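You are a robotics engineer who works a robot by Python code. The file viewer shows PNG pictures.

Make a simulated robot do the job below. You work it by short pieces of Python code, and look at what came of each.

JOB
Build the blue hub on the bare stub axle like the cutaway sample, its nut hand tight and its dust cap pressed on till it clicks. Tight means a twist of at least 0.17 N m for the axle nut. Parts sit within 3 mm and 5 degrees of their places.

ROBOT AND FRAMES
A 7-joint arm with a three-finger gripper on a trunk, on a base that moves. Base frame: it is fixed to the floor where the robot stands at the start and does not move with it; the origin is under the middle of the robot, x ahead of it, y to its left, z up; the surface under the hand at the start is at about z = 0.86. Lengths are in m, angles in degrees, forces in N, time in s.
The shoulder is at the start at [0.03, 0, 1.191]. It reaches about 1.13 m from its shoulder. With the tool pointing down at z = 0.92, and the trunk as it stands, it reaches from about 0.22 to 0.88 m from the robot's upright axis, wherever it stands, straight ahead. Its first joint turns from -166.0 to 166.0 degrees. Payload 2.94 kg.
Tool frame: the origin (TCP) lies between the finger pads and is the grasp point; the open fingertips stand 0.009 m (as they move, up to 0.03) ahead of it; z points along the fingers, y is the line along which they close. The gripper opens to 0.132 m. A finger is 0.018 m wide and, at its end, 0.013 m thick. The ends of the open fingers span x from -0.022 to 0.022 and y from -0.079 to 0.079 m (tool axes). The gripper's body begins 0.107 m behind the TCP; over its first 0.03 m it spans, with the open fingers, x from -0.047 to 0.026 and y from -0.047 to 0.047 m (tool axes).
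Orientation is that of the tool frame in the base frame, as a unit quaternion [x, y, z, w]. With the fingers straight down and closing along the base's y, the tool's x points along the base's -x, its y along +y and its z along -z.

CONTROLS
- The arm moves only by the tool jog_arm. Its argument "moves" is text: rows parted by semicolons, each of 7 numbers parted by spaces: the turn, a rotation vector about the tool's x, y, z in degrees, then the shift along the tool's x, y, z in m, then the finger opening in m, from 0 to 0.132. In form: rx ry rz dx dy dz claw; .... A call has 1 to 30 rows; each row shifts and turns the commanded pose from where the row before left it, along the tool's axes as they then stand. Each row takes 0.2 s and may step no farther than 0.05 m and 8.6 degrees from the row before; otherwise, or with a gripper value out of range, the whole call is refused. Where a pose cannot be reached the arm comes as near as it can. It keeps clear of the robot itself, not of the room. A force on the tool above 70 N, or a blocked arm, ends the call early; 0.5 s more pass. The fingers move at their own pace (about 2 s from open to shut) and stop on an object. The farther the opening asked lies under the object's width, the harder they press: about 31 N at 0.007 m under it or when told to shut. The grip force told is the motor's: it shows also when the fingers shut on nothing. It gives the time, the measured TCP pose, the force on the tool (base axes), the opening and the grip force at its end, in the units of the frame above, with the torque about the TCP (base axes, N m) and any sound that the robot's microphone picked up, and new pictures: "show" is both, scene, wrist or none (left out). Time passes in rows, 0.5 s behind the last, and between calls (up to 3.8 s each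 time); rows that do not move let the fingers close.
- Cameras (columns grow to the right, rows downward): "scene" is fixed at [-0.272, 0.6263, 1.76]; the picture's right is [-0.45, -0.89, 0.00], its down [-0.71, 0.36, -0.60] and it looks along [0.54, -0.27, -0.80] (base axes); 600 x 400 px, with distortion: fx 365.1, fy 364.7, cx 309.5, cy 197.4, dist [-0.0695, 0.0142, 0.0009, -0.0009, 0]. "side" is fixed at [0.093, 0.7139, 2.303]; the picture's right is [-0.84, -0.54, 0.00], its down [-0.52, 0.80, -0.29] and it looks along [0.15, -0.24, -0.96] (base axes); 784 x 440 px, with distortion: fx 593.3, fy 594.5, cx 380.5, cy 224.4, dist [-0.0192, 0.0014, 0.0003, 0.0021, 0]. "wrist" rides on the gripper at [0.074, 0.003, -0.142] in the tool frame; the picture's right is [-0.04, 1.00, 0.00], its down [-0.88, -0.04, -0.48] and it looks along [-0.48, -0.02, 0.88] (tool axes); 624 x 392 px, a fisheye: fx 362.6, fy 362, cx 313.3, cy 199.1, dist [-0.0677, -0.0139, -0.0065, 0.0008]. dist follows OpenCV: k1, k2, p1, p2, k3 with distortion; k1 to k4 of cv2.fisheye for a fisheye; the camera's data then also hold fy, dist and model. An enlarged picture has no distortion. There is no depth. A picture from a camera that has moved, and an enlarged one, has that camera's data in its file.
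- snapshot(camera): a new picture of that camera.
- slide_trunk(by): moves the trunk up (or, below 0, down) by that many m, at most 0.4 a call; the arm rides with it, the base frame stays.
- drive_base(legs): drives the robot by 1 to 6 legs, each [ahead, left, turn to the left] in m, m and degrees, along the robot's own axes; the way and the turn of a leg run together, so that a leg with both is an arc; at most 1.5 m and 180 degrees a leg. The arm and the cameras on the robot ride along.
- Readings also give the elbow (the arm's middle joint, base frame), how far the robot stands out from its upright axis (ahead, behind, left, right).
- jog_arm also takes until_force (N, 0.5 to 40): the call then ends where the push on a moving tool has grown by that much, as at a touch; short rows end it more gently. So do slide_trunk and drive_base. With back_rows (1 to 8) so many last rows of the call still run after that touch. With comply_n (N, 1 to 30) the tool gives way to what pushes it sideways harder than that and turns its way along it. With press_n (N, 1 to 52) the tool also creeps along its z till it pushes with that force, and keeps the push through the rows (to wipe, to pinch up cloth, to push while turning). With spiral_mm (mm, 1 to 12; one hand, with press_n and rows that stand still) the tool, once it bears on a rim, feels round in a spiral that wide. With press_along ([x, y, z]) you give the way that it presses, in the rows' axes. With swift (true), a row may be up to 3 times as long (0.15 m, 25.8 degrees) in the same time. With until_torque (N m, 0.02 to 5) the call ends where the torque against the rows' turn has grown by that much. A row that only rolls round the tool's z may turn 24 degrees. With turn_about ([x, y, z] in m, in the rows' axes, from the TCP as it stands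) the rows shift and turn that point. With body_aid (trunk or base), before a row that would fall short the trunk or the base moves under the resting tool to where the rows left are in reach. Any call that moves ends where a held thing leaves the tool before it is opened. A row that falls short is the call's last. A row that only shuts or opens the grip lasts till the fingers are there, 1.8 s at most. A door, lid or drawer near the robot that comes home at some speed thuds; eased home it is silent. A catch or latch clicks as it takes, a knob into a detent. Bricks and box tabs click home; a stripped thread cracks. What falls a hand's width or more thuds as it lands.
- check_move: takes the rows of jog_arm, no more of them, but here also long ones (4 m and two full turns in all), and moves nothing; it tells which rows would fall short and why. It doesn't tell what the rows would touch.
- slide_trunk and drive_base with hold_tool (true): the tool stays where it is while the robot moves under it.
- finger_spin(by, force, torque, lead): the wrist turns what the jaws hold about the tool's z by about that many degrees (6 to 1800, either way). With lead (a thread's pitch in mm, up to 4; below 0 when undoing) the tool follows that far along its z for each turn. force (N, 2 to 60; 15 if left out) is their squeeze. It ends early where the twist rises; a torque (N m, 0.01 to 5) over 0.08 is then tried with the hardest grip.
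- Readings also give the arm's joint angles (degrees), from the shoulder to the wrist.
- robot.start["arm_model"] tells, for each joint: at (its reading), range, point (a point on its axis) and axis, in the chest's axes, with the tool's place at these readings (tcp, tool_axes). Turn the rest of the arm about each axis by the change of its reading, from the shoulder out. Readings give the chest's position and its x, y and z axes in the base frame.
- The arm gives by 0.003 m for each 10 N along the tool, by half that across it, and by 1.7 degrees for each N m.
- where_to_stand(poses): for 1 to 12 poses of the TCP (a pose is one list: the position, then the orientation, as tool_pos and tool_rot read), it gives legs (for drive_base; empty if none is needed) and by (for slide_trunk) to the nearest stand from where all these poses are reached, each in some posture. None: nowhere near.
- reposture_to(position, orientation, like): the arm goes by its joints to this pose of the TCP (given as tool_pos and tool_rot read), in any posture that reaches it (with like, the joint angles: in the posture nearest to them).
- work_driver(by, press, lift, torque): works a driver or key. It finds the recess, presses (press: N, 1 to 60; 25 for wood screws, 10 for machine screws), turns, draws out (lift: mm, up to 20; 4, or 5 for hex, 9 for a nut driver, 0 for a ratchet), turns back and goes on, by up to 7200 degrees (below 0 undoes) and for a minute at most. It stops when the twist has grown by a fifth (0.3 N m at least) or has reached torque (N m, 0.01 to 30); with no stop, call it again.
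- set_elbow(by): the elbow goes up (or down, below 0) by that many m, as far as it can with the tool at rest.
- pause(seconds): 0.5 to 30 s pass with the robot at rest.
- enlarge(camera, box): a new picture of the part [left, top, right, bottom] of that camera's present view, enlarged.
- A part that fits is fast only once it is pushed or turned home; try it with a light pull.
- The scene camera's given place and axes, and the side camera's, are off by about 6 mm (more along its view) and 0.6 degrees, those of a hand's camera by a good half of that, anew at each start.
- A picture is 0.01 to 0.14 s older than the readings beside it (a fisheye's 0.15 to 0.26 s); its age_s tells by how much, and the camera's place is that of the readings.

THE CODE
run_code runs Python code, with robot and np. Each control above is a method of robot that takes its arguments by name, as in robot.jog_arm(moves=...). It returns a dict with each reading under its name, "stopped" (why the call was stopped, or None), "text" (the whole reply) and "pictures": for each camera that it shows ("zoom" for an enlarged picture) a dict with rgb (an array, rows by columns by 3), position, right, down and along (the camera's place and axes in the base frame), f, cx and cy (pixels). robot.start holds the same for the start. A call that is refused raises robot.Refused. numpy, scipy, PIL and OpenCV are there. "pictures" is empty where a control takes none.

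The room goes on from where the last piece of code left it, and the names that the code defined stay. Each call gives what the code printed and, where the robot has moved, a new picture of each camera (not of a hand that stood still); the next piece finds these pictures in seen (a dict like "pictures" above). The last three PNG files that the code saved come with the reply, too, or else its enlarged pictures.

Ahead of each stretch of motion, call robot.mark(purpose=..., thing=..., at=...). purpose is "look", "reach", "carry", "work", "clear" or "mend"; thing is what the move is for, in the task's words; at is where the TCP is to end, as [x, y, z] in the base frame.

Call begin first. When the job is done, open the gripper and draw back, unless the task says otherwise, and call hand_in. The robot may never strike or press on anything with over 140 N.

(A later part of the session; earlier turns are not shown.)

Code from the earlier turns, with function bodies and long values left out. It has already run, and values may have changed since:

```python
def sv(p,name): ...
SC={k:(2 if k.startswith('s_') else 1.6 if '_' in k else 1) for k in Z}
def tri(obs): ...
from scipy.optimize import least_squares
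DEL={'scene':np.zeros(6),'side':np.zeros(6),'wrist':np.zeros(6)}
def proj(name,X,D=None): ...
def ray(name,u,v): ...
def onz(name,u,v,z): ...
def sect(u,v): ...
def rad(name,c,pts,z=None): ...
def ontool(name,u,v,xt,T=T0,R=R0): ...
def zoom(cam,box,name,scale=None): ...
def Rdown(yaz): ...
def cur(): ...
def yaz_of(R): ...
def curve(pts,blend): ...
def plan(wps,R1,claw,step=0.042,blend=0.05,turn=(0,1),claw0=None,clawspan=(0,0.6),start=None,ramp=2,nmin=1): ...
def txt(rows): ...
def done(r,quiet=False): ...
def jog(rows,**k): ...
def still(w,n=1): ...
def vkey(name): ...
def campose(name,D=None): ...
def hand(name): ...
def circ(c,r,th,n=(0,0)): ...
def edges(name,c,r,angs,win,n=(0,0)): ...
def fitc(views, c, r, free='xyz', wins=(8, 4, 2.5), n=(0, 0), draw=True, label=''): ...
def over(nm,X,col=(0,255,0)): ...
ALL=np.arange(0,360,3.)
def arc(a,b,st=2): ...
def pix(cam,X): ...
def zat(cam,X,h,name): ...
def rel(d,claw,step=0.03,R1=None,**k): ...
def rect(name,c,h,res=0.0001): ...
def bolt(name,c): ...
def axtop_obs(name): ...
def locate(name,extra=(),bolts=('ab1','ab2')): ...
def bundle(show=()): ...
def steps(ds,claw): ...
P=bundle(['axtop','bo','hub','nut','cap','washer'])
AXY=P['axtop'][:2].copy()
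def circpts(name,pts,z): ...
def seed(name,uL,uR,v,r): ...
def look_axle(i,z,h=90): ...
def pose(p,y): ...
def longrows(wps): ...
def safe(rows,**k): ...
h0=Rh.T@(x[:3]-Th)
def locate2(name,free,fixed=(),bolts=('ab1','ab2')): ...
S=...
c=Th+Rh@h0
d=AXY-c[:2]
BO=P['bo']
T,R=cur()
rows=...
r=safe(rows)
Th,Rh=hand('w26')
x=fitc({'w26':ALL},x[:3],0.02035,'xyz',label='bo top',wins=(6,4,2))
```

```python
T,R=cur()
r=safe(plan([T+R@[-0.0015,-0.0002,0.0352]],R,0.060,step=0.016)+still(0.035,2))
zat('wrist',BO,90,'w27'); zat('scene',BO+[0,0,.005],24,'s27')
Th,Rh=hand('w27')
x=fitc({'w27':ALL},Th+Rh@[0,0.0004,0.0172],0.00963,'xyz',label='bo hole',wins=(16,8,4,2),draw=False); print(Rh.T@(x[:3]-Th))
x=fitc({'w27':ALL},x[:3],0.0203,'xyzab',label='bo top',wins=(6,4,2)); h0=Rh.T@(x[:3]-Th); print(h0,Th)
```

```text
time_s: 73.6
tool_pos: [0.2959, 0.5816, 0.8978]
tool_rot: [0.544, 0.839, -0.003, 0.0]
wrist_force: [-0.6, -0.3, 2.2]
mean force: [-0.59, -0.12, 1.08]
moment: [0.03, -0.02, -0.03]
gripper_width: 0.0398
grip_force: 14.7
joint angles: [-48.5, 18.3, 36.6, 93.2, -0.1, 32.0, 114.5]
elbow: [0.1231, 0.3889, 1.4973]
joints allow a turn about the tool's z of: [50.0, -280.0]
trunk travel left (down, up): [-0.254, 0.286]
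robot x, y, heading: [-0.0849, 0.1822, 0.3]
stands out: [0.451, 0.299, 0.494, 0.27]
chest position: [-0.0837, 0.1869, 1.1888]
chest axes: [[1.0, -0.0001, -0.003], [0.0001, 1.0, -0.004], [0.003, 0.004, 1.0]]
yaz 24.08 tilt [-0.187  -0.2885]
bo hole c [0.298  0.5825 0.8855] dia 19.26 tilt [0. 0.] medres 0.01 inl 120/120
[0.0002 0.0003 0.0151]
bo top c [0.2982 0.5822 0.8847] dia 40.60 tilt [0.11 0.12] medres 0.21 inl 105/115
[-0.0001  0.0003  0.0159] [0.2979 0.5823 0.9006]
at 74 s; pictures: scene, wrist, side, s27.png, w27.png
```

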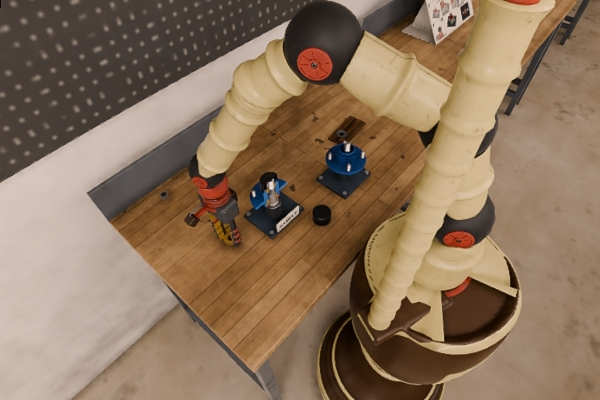

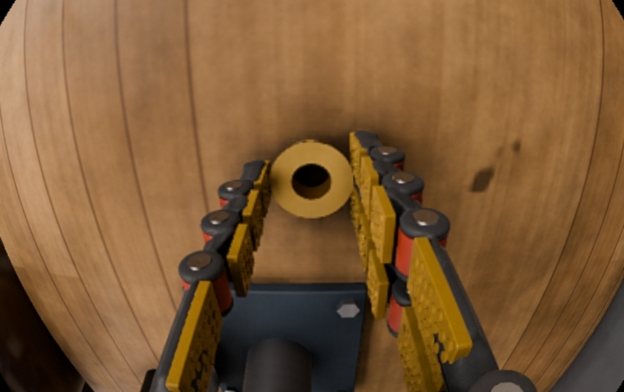

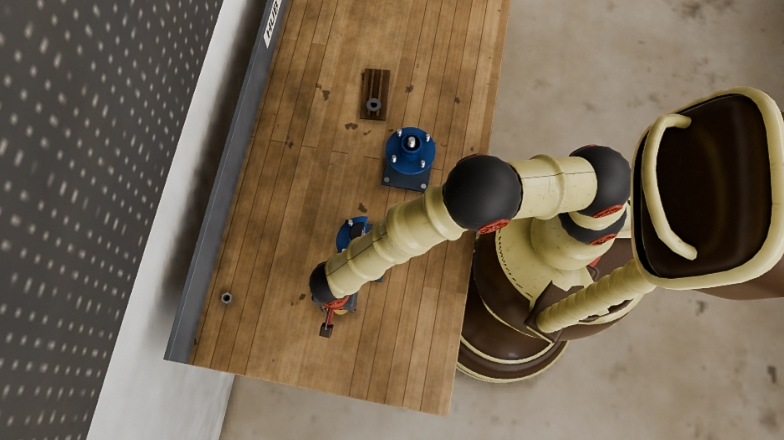

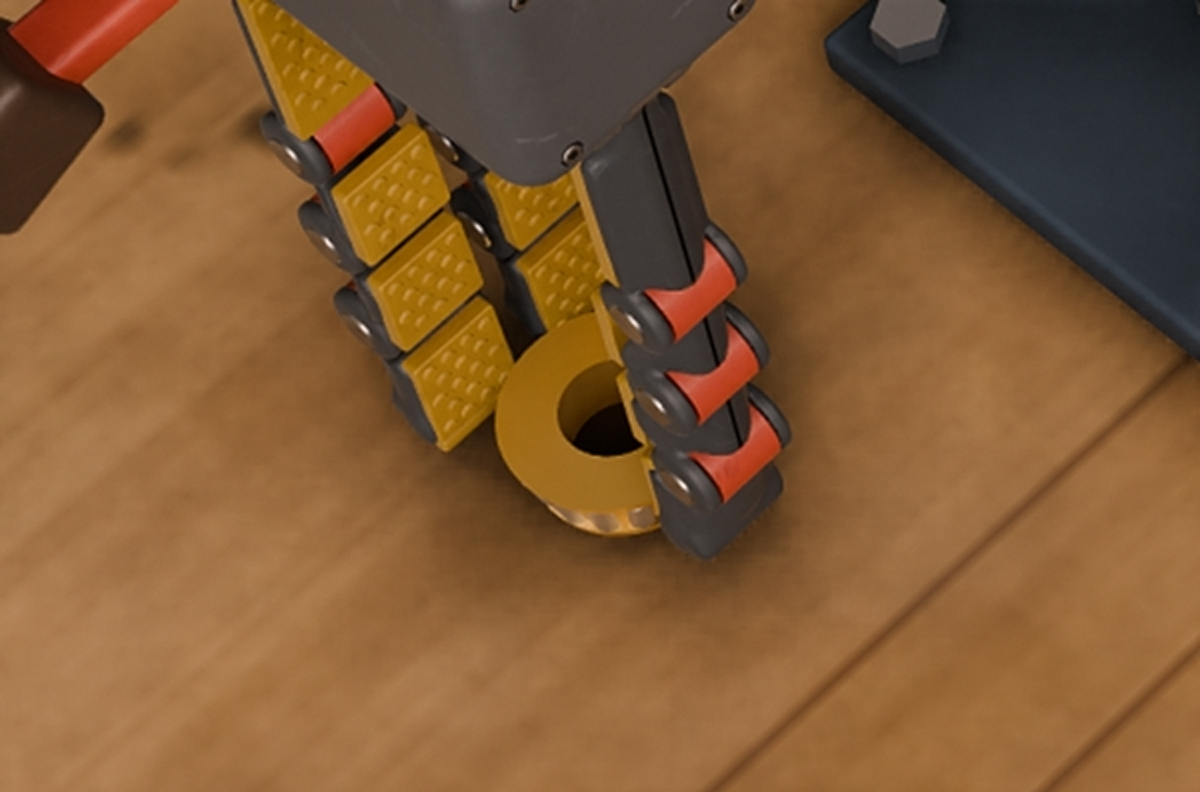

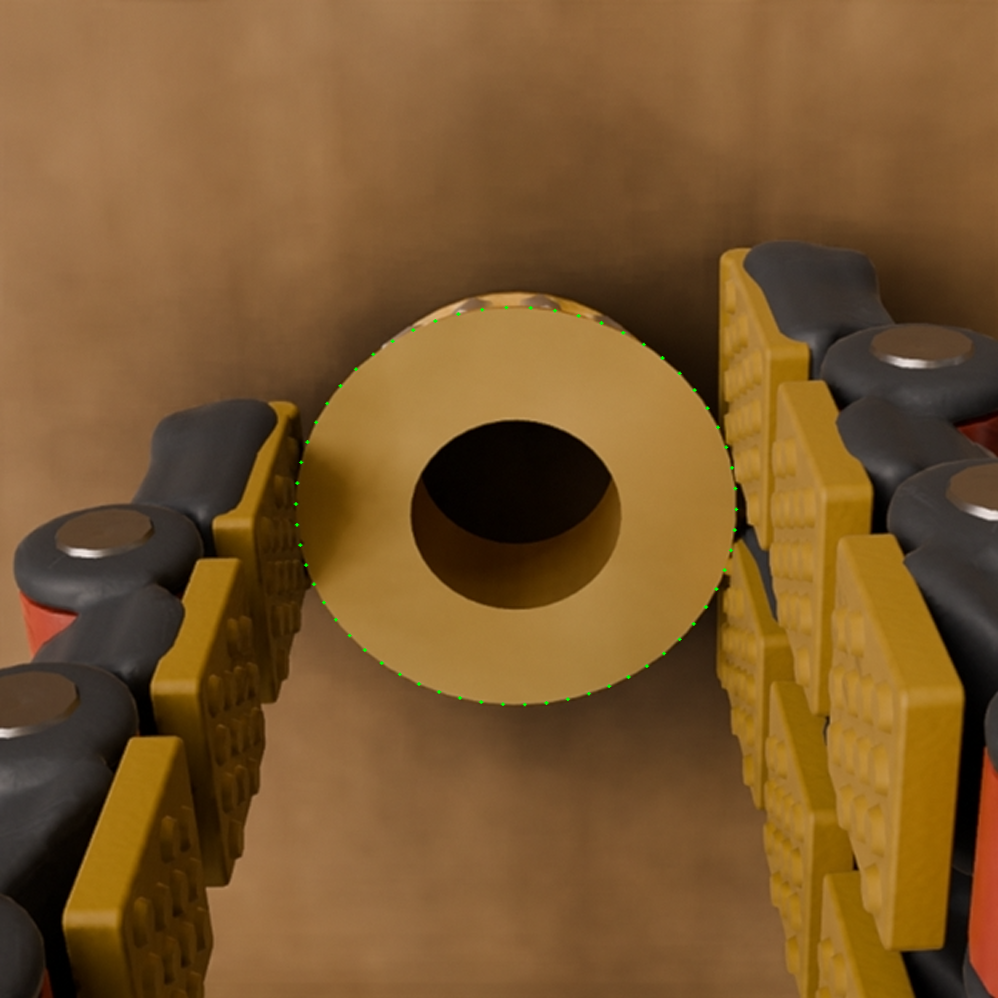

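```python
T,R=cur(); tg=AXY-[0.0015,0.0]
robot.mark(purpose='carry',thing='small outer bearing',at=[*AXY,1.024])
rows=plan([[T[0],T[1],1.088],[*tg,1.088],[*tg,1.062]],Rdown(24),0.035,blend=[0.08,0.05],step=0.038,ramp=4)
r=safe(rows)
if not r['stopped']:
    zoom('wrist',[205,0,425,220],'w28b'); zat('scene',[*AXY,1.03],28,'s28'); zat('wrist',[*AXY,1.04],90,'w28')
    Th,Rh=hand('w28')
    x=fitc({'w28':ALL},Th+Rh@h0,0.0203,'xyzab',label='bo top',wins=(12,6,4,2)); print(Rh.T@(x[:3]-Th),Th)
```

```text
time_s: 78.2
tool_pos: [0.3565, 0.1781, 1.0576]
tool_rot: [0.548, 0.837, 0.001, 0.001]
wrist_force: [-0.5, -0.1, -0.5]
moment: [-0.02, 0.05, -0.03]
gripper_width: 0.0398
grip_force: 14.8
joint angles: [0.7, -8.4, 32.4, 112.7, 0.0, 43.0, 65.6]
elbow: [0.0378, 0.1811, 1.5977]
joints allow a turn about the tool's z of: [100.0, -230.0]
trunk travel left (down, up): [-0.254, 0.286]
robot x, y, heading: [-0.0849, 0.1822, 0.3]
stands out: [0.497, 0.299, 0.305, 0.27]
chest position: [-0.0849, 0.1836, 1.1892]
chest axes: [[1.0, -0.0002, -0.003], [0.0002, 1.0, -0.001], [0.003, 0.001, 1.0]]
yaz 23.57 tilt [0.1586 0.0331]
bo top c [0.3582 0.1773 1.0436] dia 40.60 tilt [-0.43 -0.23] medres 0.20 inl 111/118
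[-0.0001  0.0003  0.0158] [0.3578 0.1773 1.0595]
at 78 s; pictures: scene, wrist, side, w28b.png, s28.png, w28.png
```

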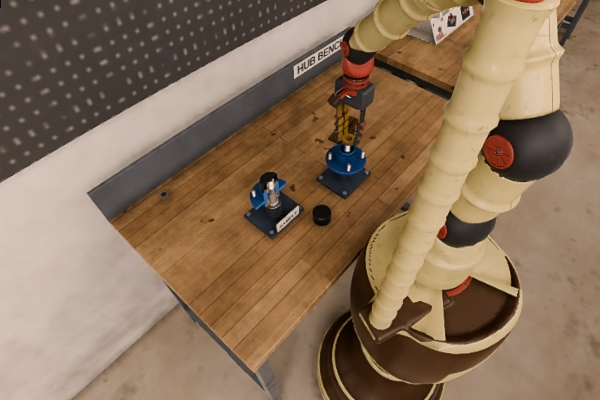

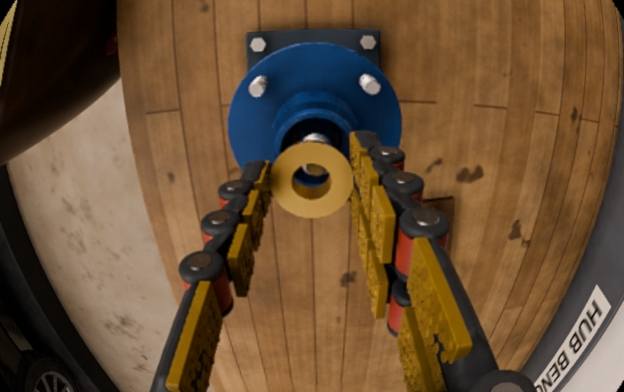

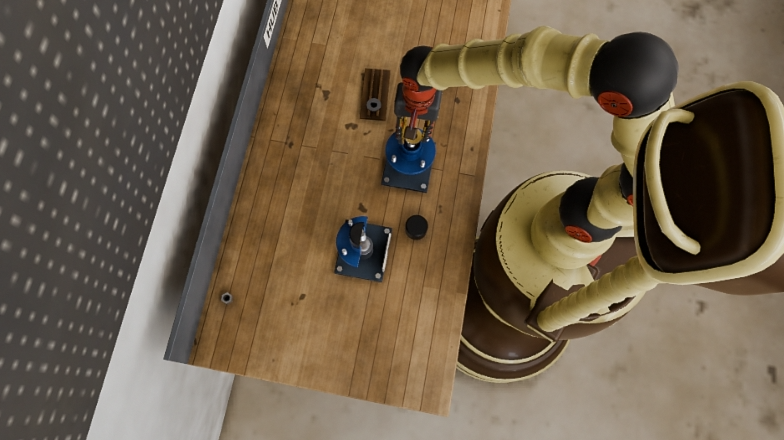

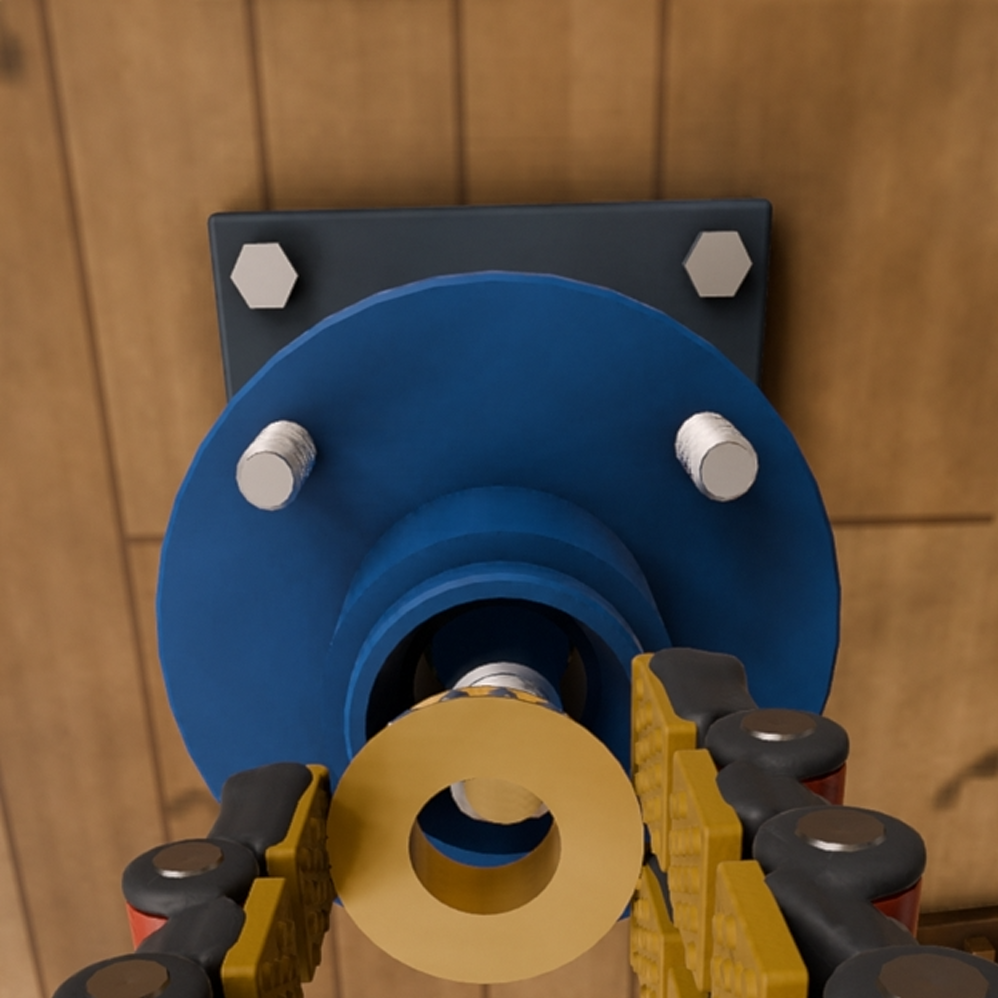

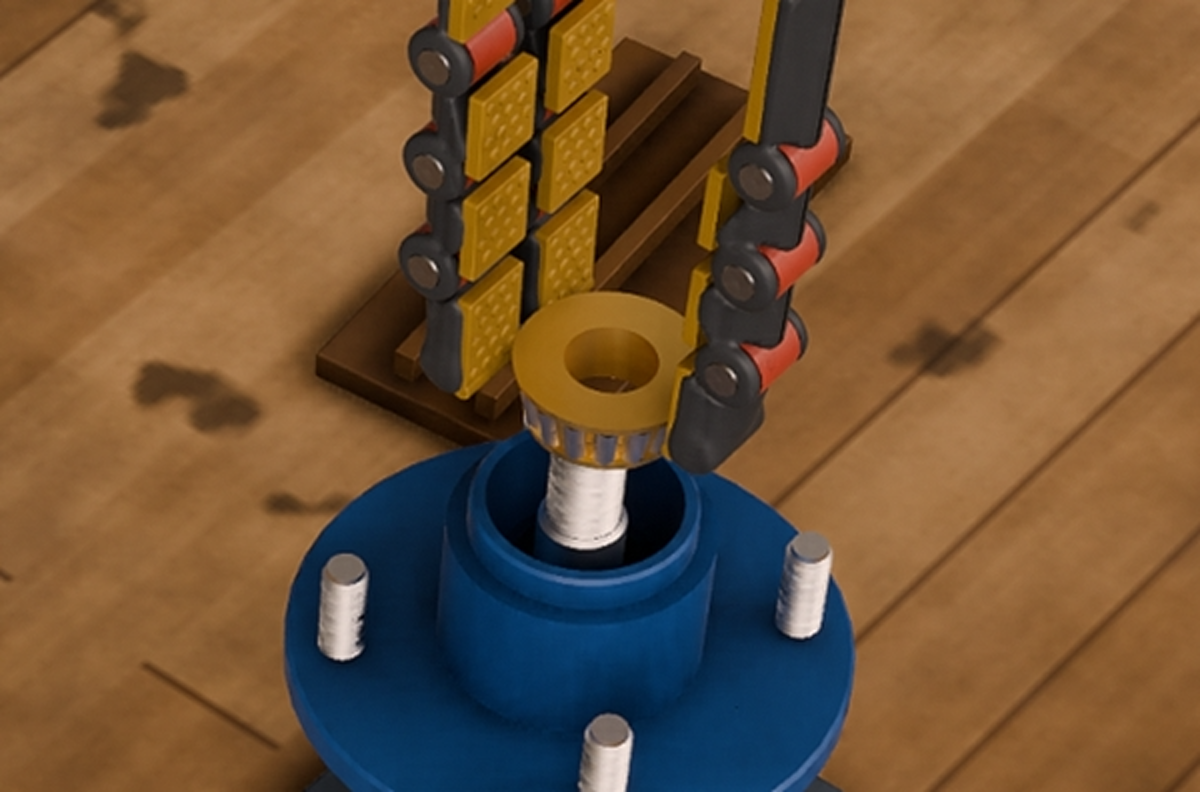

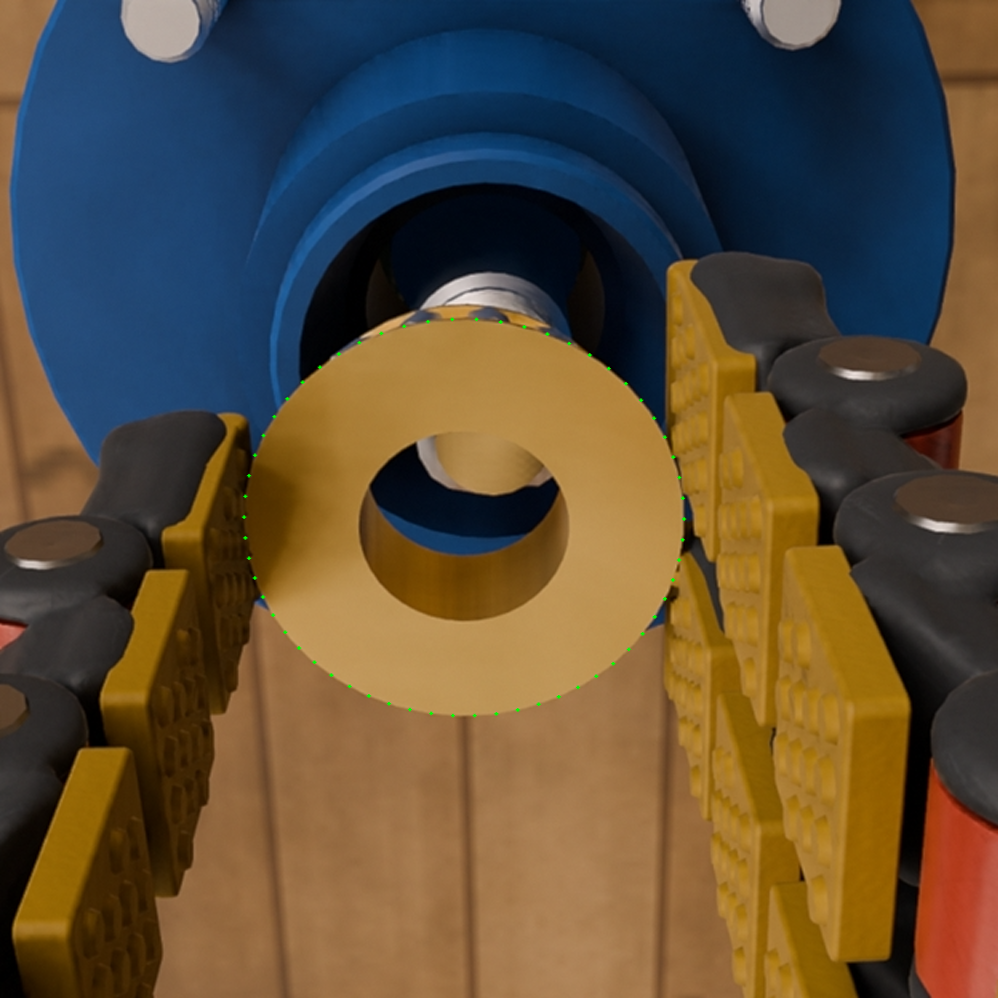

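```python
S=locate2('w28b',[[('s28',345,569),('d26a',483,451),('w28b',728,470)],[('s28',609,730),('d26a',728,494),('w28b',266,480)],[('s28',612,360),('w28',464,526)],[('s28',424,272),('w28',868,355)],[('s28',721,379),('w28',53,542)]])
print(S)
x=fitc({'w28':ALL,'s28':arc(-60,190)},S[2],0.0203,'xyz',label='bo top',wins=(6,4,2),draw=False)
xa=fitc({'w28':arc(220,350)},P['axtop'],0.00596,'xy',label='axtop',wins=(4,2),draw=False)
d=AXY-x[:2]; print(d); assert np.linalg.norm(d)<0.005
r=jog(steps([[*(d*0.6),-0.001],[*(d*0.4),-0.0015]]+[[0,0,-0.003]]*2+[[0,0,-0.005]]*3,0.035),until_force=4)
zoom('wrist',[205,0,425,220],'w29b'); zat('scene',[*AXY,1.02],28,'s29'); zat('wrist',[*AXY,1.02],90,'w29')
```

```text
view [-0.0693 -0.3851  0.0575] [0.0212 0.0167 0.0466] [ 0.4  0.1 -0.2 -0.1  0.4 -0.3 -1.   0.1 -0.4 -0.1  1.  -0.5 -0.3  0.9  0.3 -0.1 -0.5  0.2 -0.1  0.2  0.1 -0.   0.  -0.   0.3 -0.2  0.  -0.1]
[[0.3803 0.2243 0.9839]
 [0.3147 0.1975 0.9842]
 [0.3581 0.1778 1.0434]
 [0.3777 0.2121 1.0653]
 [0.3241 0.1749 1.0658]]
bo top c [0.3581 0.1777 1.0435] dia 40.60 tilt [0. 0.] medres 0.22 inl 203/220
axtop c [0.3611 0.1783 1.0221] dia 11.92 tilt [0. 0.] medres 0.21 inl 53/58
[0.003  0.0007]
time_s: 80.0
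tool_pos: [0.3599, 0.1787, 1.0351]
tool_rot: [0.548, 0.837, 0.0, 0.001]
wrist_force: [0.4, 0.2, -1.0]
moment: [-0.01, 0.0, 0.03]
gripper_width: 0.0398
grip_force: 14.8
joint angles: [0.6, -6.7, 33.9, 112.3, 0.0, 40.1, 65.7]
elbow: [0.0546, 0.1825, 1.5919]
joints allow a turn about the tool's z of: [100.0, -230.0]
trunk travel left (down, up): [-0.254, 0.286]
robot x, y, heading: [-0.0849, 0.1822, 0.3]
stands out: [0.5, 0.299, 0.305, 0.27]
chest position: [-0.0845, 0.1836, 1.1892]
chest axes: [[1.0, -0.0001, -0.0034], [0.0001, 1.0, -0.001], [0.0034, 0.001, 1.0]]
yaz 23.57 tilt [ 0.0958 -0.0627]
at 80 s; pictures: scene, wrist, side, w29b.png, s29.png, w29.png
```

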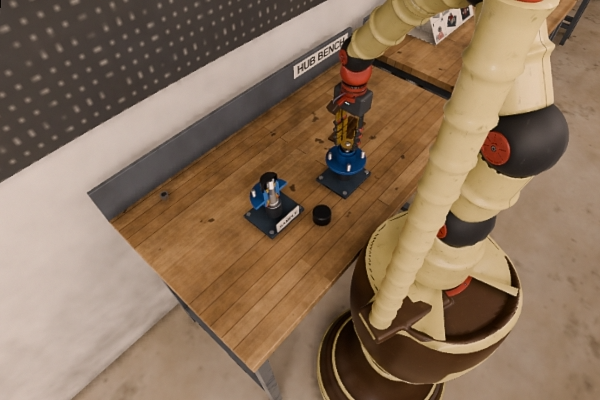

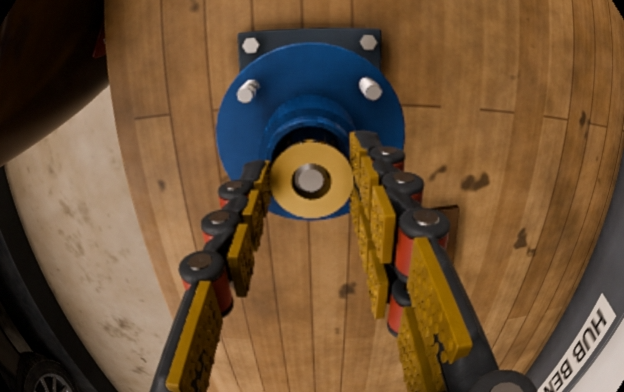

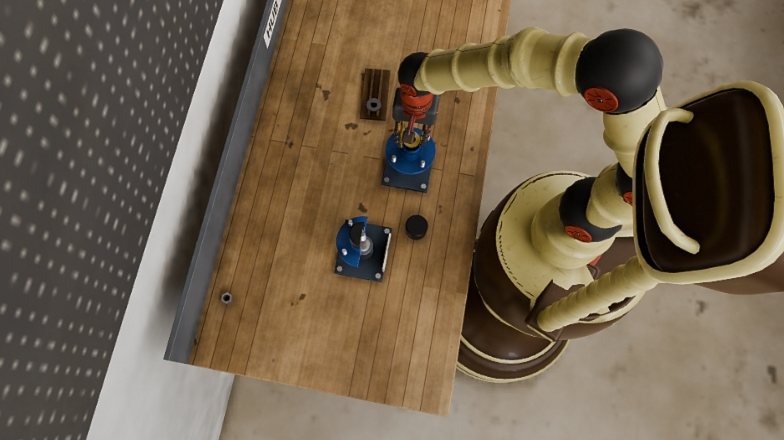

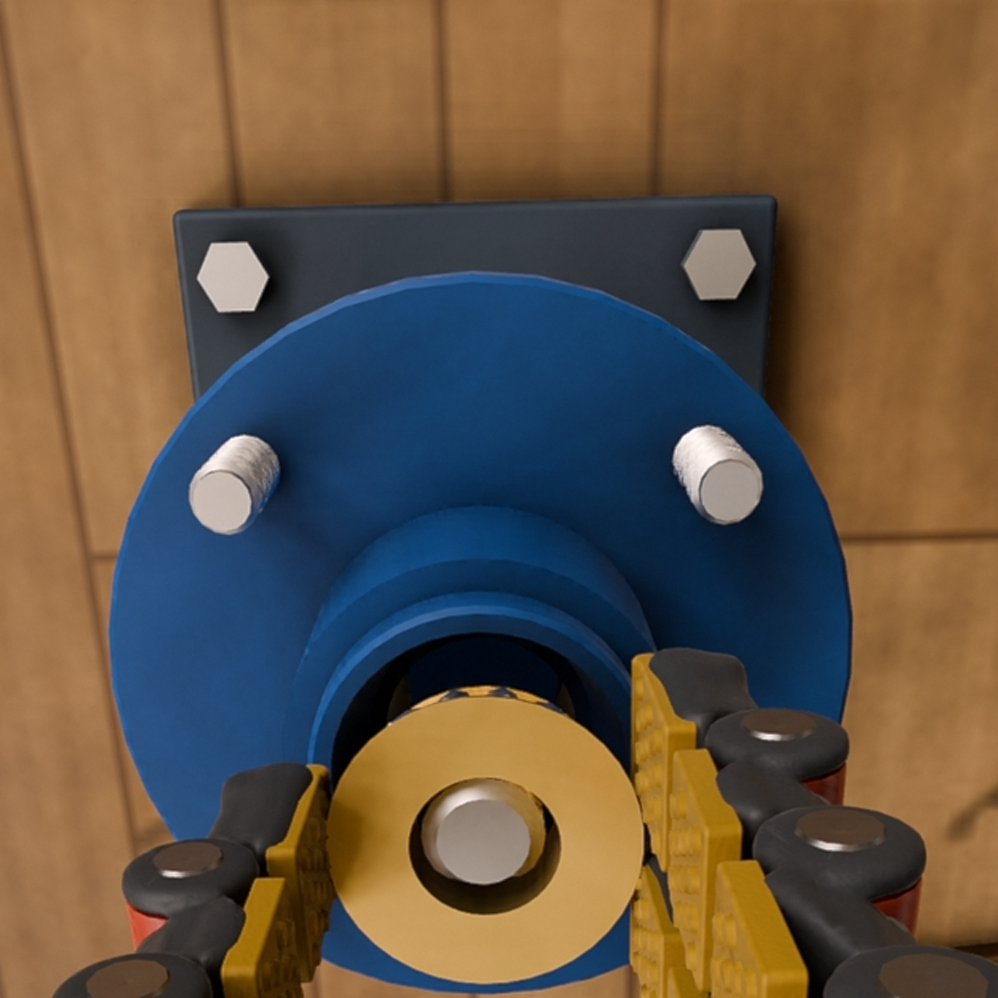

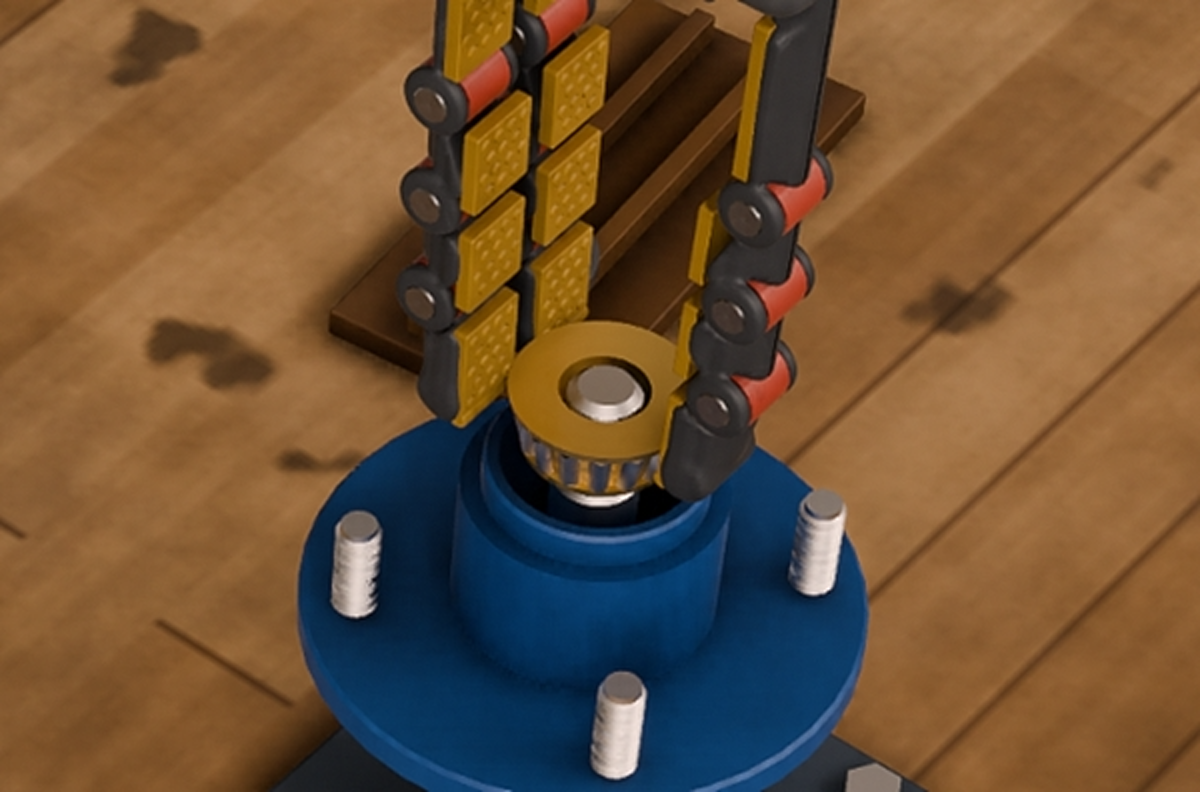

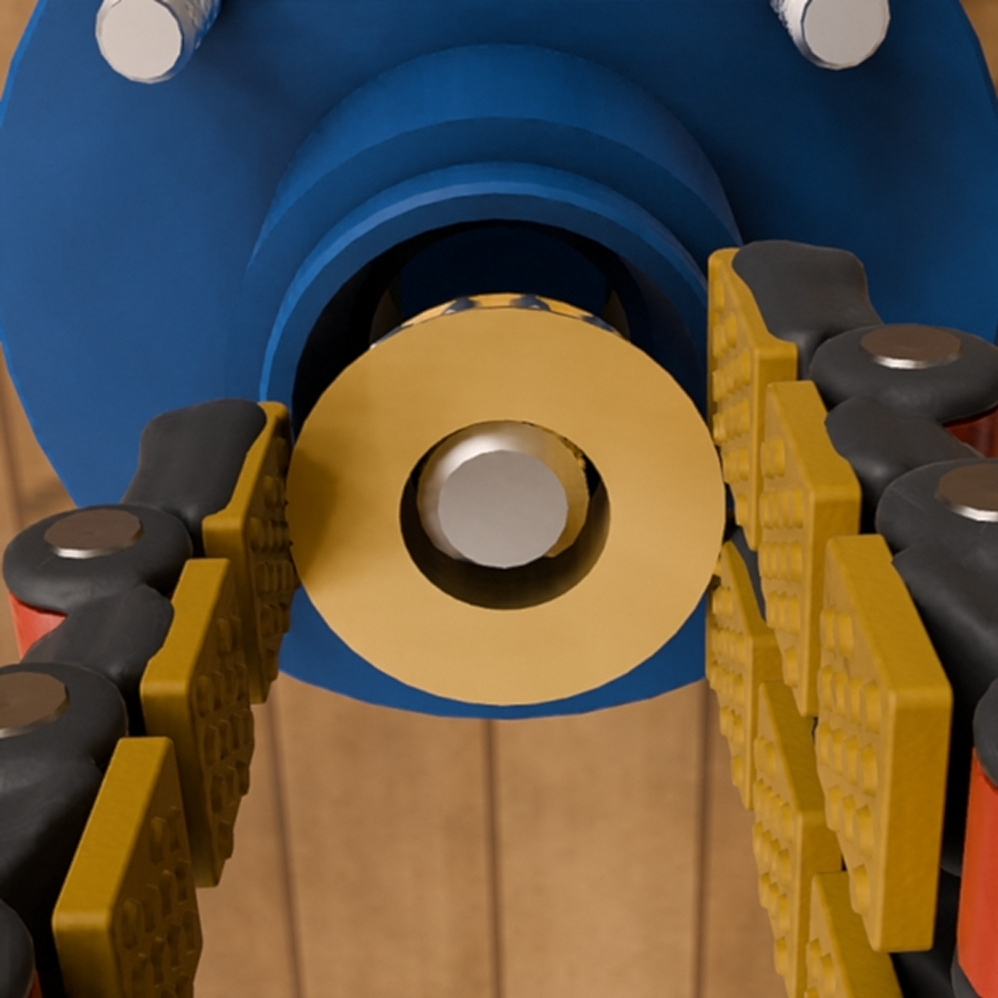

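```python
HS=S[:2].copy()
S=locate2('w29b',[[('s29',605,388),('w29',505,514.5)],[('s29',421,302),('w29',910,345)],[('s29',712,408),('w29',93,531)]],[('w29',P['axtop'],np.array([503,508.5])),('w29b',HS[0],np.array([730,491])),('w29b',HS[1],np.array([221,501]))])
x=fitc({'w29':ALL,'s29':arc(-60,190)},S[0],0.0203,'xyz',label='bo top',wins=(6,4,2),draw=False)
d=AXY-x[:2]; print(d); assert np.linalg.norm(d)<0.002
dz=x[2]-0.008-1.0016; print('to rim',dz)
r=jog(steps([[*d,-0.002]]+[[0,0,-(dz-0.0025)/4]]*4,0.035),until_force=4)
zat('scene',[*AXY,1.02],28,'s30'); zat('wrist',[*AXY,1.01],90,'w30')
x=fitc({'s30':arc(-20,190)},[*AXY,1.010],0.0203,'z',label='bo top',wins=(14,8,4,2))
```

```text
view [ 0.2051  1.0435 -0.3251] [ 0.0041 -0.0652 -0.0553] [ 0.5 -0.3 -0.8 -0.6 -0.8  1.6 -0.3  0.1 -0.1  1.3  2.1 -0.9  0.4 -0.7  1.4 -0.   0.3 -0.3  2.4 -1.6  0.4 -0.9]
bo top c [0.3617 0.1773 1.0201] dia 40.60 tilt [0. 0.] medres 0.59 inl 108/145
[-0.0006  0.0011]
to rim 0.010527402511284034
time_s: 81.4
tool_pos: [0.3601, 0.1778, 1.0259]
tool_rot: [0.548, 0.837, 0.001, 0.001]
wrist_force: [-0.2, -0.5, 0.2]
moment: [0.01, 0.0, 0.02]
gripper_width: 0.0398
grip_force: 15.2
joint angles: [0.6, -6.1, 34.5, 112.3, 0.1, 39.0, 65.7]
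elbow: [0.0612, 0.182, 1.5892]
joints allow a turn about the tool's z of: [100.0, -230.0]
trunk travel left (down, up): [-0.254, 0.286]
robot x, y, heading: [-0.0849, 0.1822, 0.3]
stands out: [0.5, 0.299, 0.305, 0.27]
chest position: [-0.0846, 0.1835, 1.1892]
chest axes: [[1.0, -0.0001, -0.0033], [0.0001, 1.0, -0.0009], [0.0033, 0.0009, 1.0]]
yaz 23.57 tilt [0.1586 0.0331]
bo top c [0.3611 0.1784 1.0126] dia 40.60 tilt [0. 0.] medres 0.66 inl 59/85
at 81 s; pictures: scene, wrist, side, w30.png, s30.png
```

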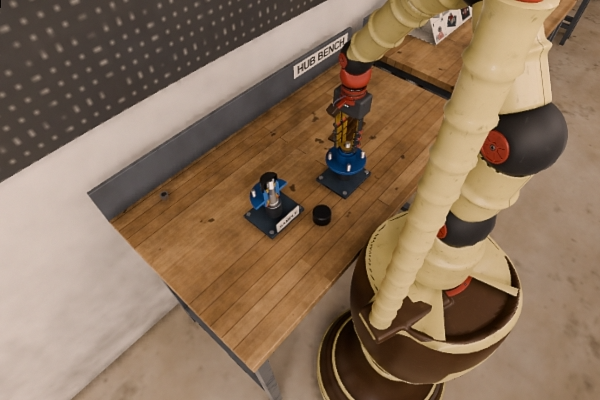

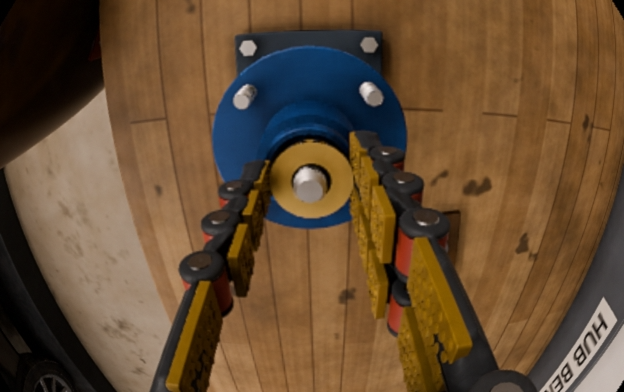

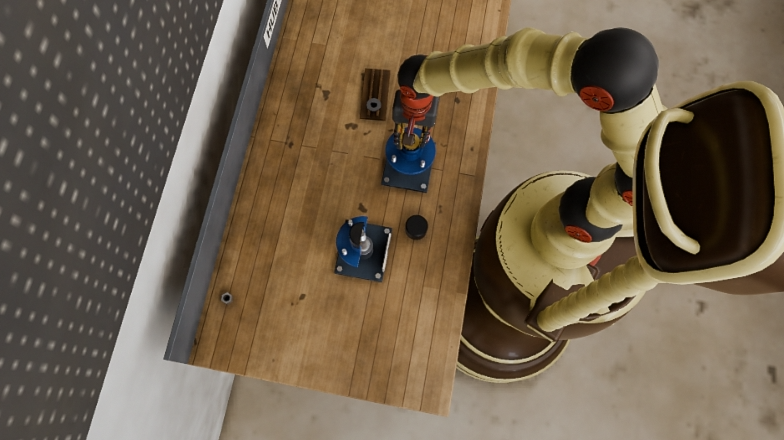

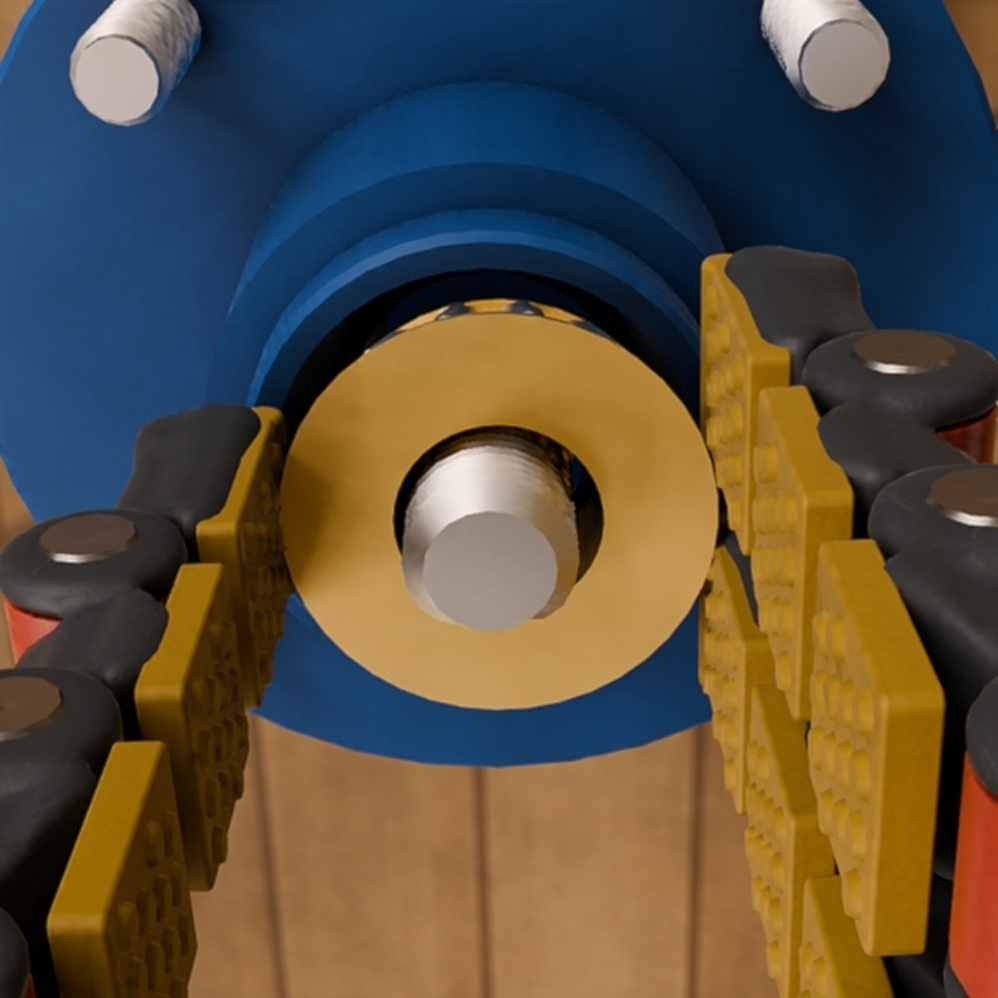

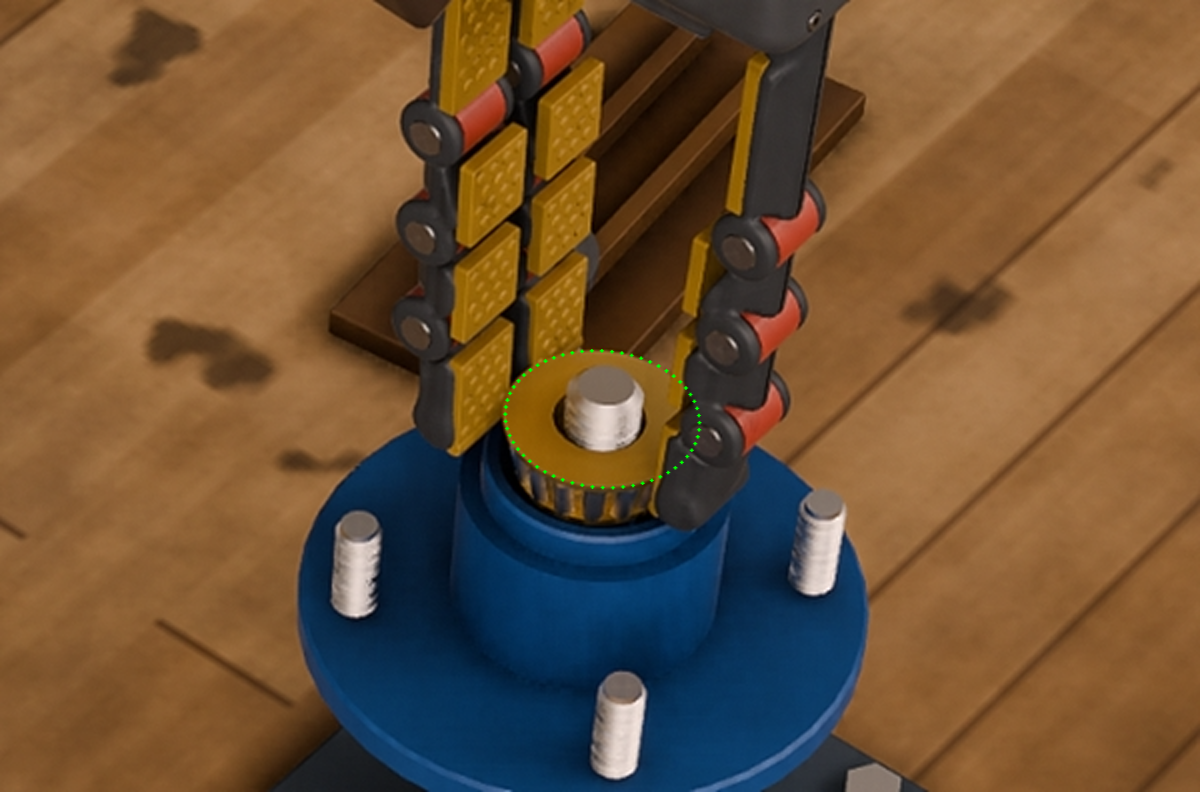

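```python
T,R=cur()
r=done(robot.jog_arm(moves=txt([[0,0,0,0,-0.0006,0.001,0.035],[0,0,0,0,0,0.001,0.035]])),quiet=True); print(r['wrist_force'],r['tool_pos'])
robot.mark(purpose='clear',thing='small outer bearing',at=r['tool_pos'])
r=jog(still(0.056,2))
zat('scene',[*AXY,1.02],28,'s31'); zat('wrist',[*AXY,1.00],90,'w31')
```

```text
[-0.3, 0.3, -0.6] [0.3586, 0.1792, 1.0239]
time_s: 83.2
tool_pos: [0.3584, 0.1797, 1.0234]
tool_rot: [0.548, 0.837, 0.0, 0.001]
wrist_force: [-0.9, 0.1, 0.0]
mean force: [-0.17, -0.04, 0.07]
moment: [0.01, 0.0, 0.02]
gripper_width: 0.0555
grip_force: 0.1
joint angles: [0.5, -6.1, 34.6, 112.5, 0.0, 38.7, 65.9]
elbow: [0.0624, 0.1816, 1.59]
joints allow a turn about the tool's z of: [100.0, -230.0]
trunk travel left (down, up): [-0.254, 0.286]
robot x, y, heading: [-0.0849, 0.1822, 0.3]
stands out: [0.499, 0.299, 0.305, 0.27]
chest position: [-0.0847, 0.1836, 1.1892]
chest axes: [[1.0, -0.0001, -0.0032], [0.0001, 1.0, -0.0009], [0.0032, 0.0009, 1.0]]
yaz 23.57 tilt [ 0.0958 -0.0627]
at 83 s; pictures: scene, wrist, side, s31.png, w31.png
```

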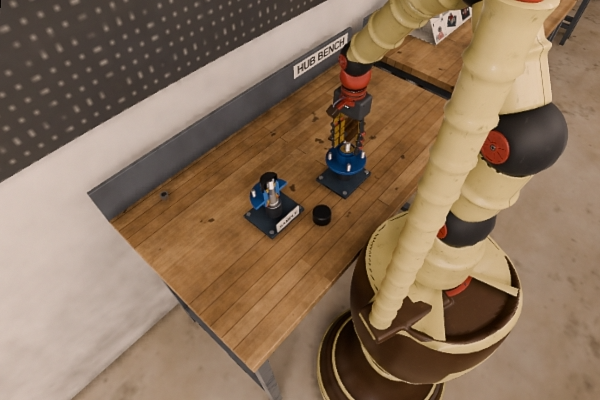

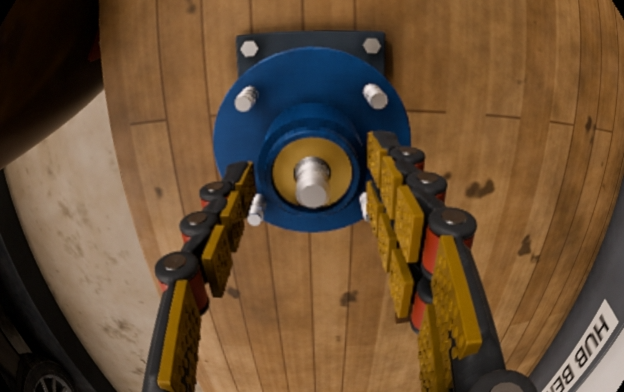

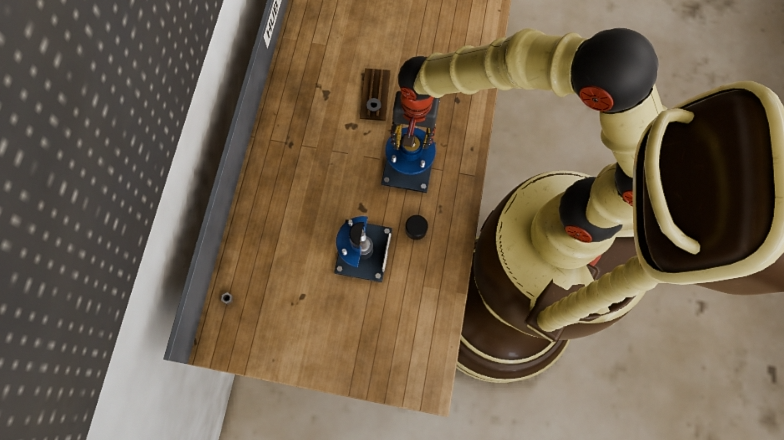

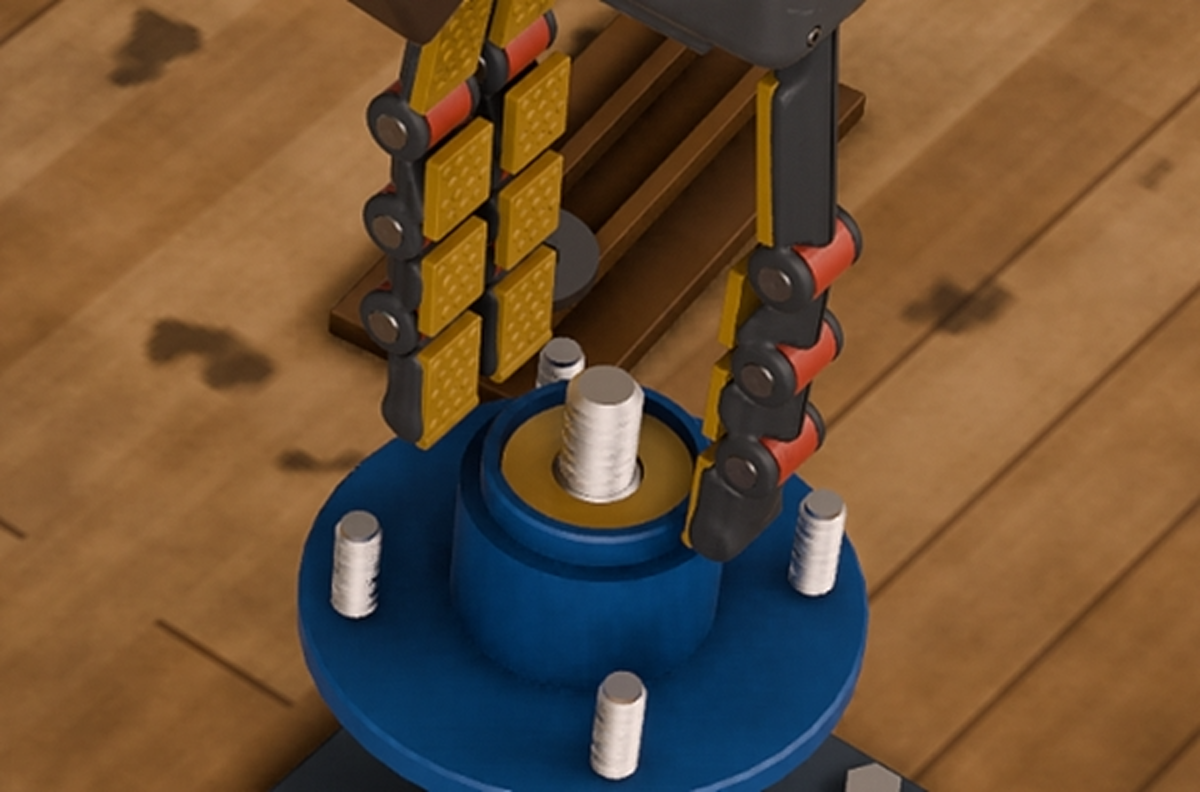

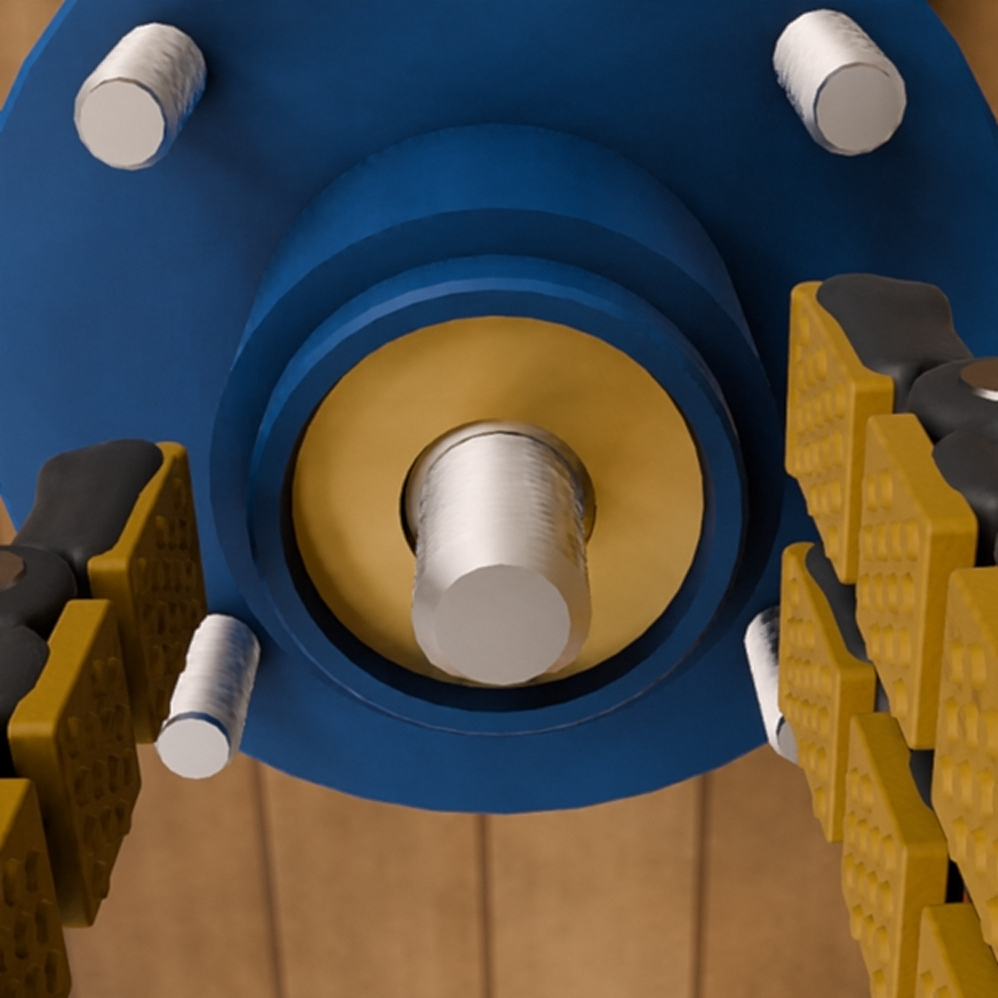

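```python
x=fitc({'s31':arc(-20,70)},[*AXY,0.998],0.0203,'z',label='bo top',wins=(8,4,2),draw=False)
T,R=cur(); WS=P['washer']
rows=plan([[T[0],T[1],1.072],[WS[0]-0.0015,WS[1]+0.001,1.06],[WS[0]-0.0015,WS[1]+0.001,0.935]],Rdown(28),0.056,blend=[0.025,0.08],step=0.04)
robot.mark(purpose='reach',thing='D washer',at=[WS[0],WS[1],0.906])
r=safe(rows)
zat('scene',WS+[0,0,0.015],24,'s32'); zat('wrist',WS,70,'w32')
Th,Rh=hand('w32')
x=fitc({'w32':arc(190,410)},WS,0.019,'xyz',label='washer',wins=(20,10,4,2)); print(Rh.T@(x[:3]-Th),Th)
```

```text
bo top c [0.3611 0.1784 0.9976] dia 40.60 tilt [0. 0.] medres 0.33 inl 42/43
time_s: 85.9
tool_pos: [0.5259, 0.0931, 0.9337]
tool_rot: [0.512, 0.859, 0.0, -0.002]
wrist_force: [-0.3, -1.3, -0.1]
moment: [0.03, 0.03, 0.02]
gripper_width: 0.0555
grip_force: 0.1
joint angles: [8.8, 21.8, 32.2, 86.0, 0.2, 39.9, 52.8]
elbow: [0.2291, 0.1389, 1.4969]
joints allow a turn about the tool's z of: [120.0, -220.0]
trunk travel left (down, up): [-0.254, 0.286]
robot x, y, heading: [-0.0849, 0.1822, 0.3]
stands out: [0.673, 0.299, 0.304, 0.27]
chest position: [-0.0814, 0.1835, 1.1895]
chest axes: [[1.0, -0.0002, -0.0052], [0.0002, 1.0, -0.0003], [0.0052, 0.0003, 1.0]]
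yaz 28.41 tilt [-0.1969  0.1173]
washer c [0.527  0.0927 0.8887] dia 38.00 tilt [0. 0.] medres 0.19 inl 110/110
[0.0004 0.0002 0.0482] [0.5271 0.0925 0.9369]
at 86 s; pictures: scene, wrist, side, s32.png, w32.png
```

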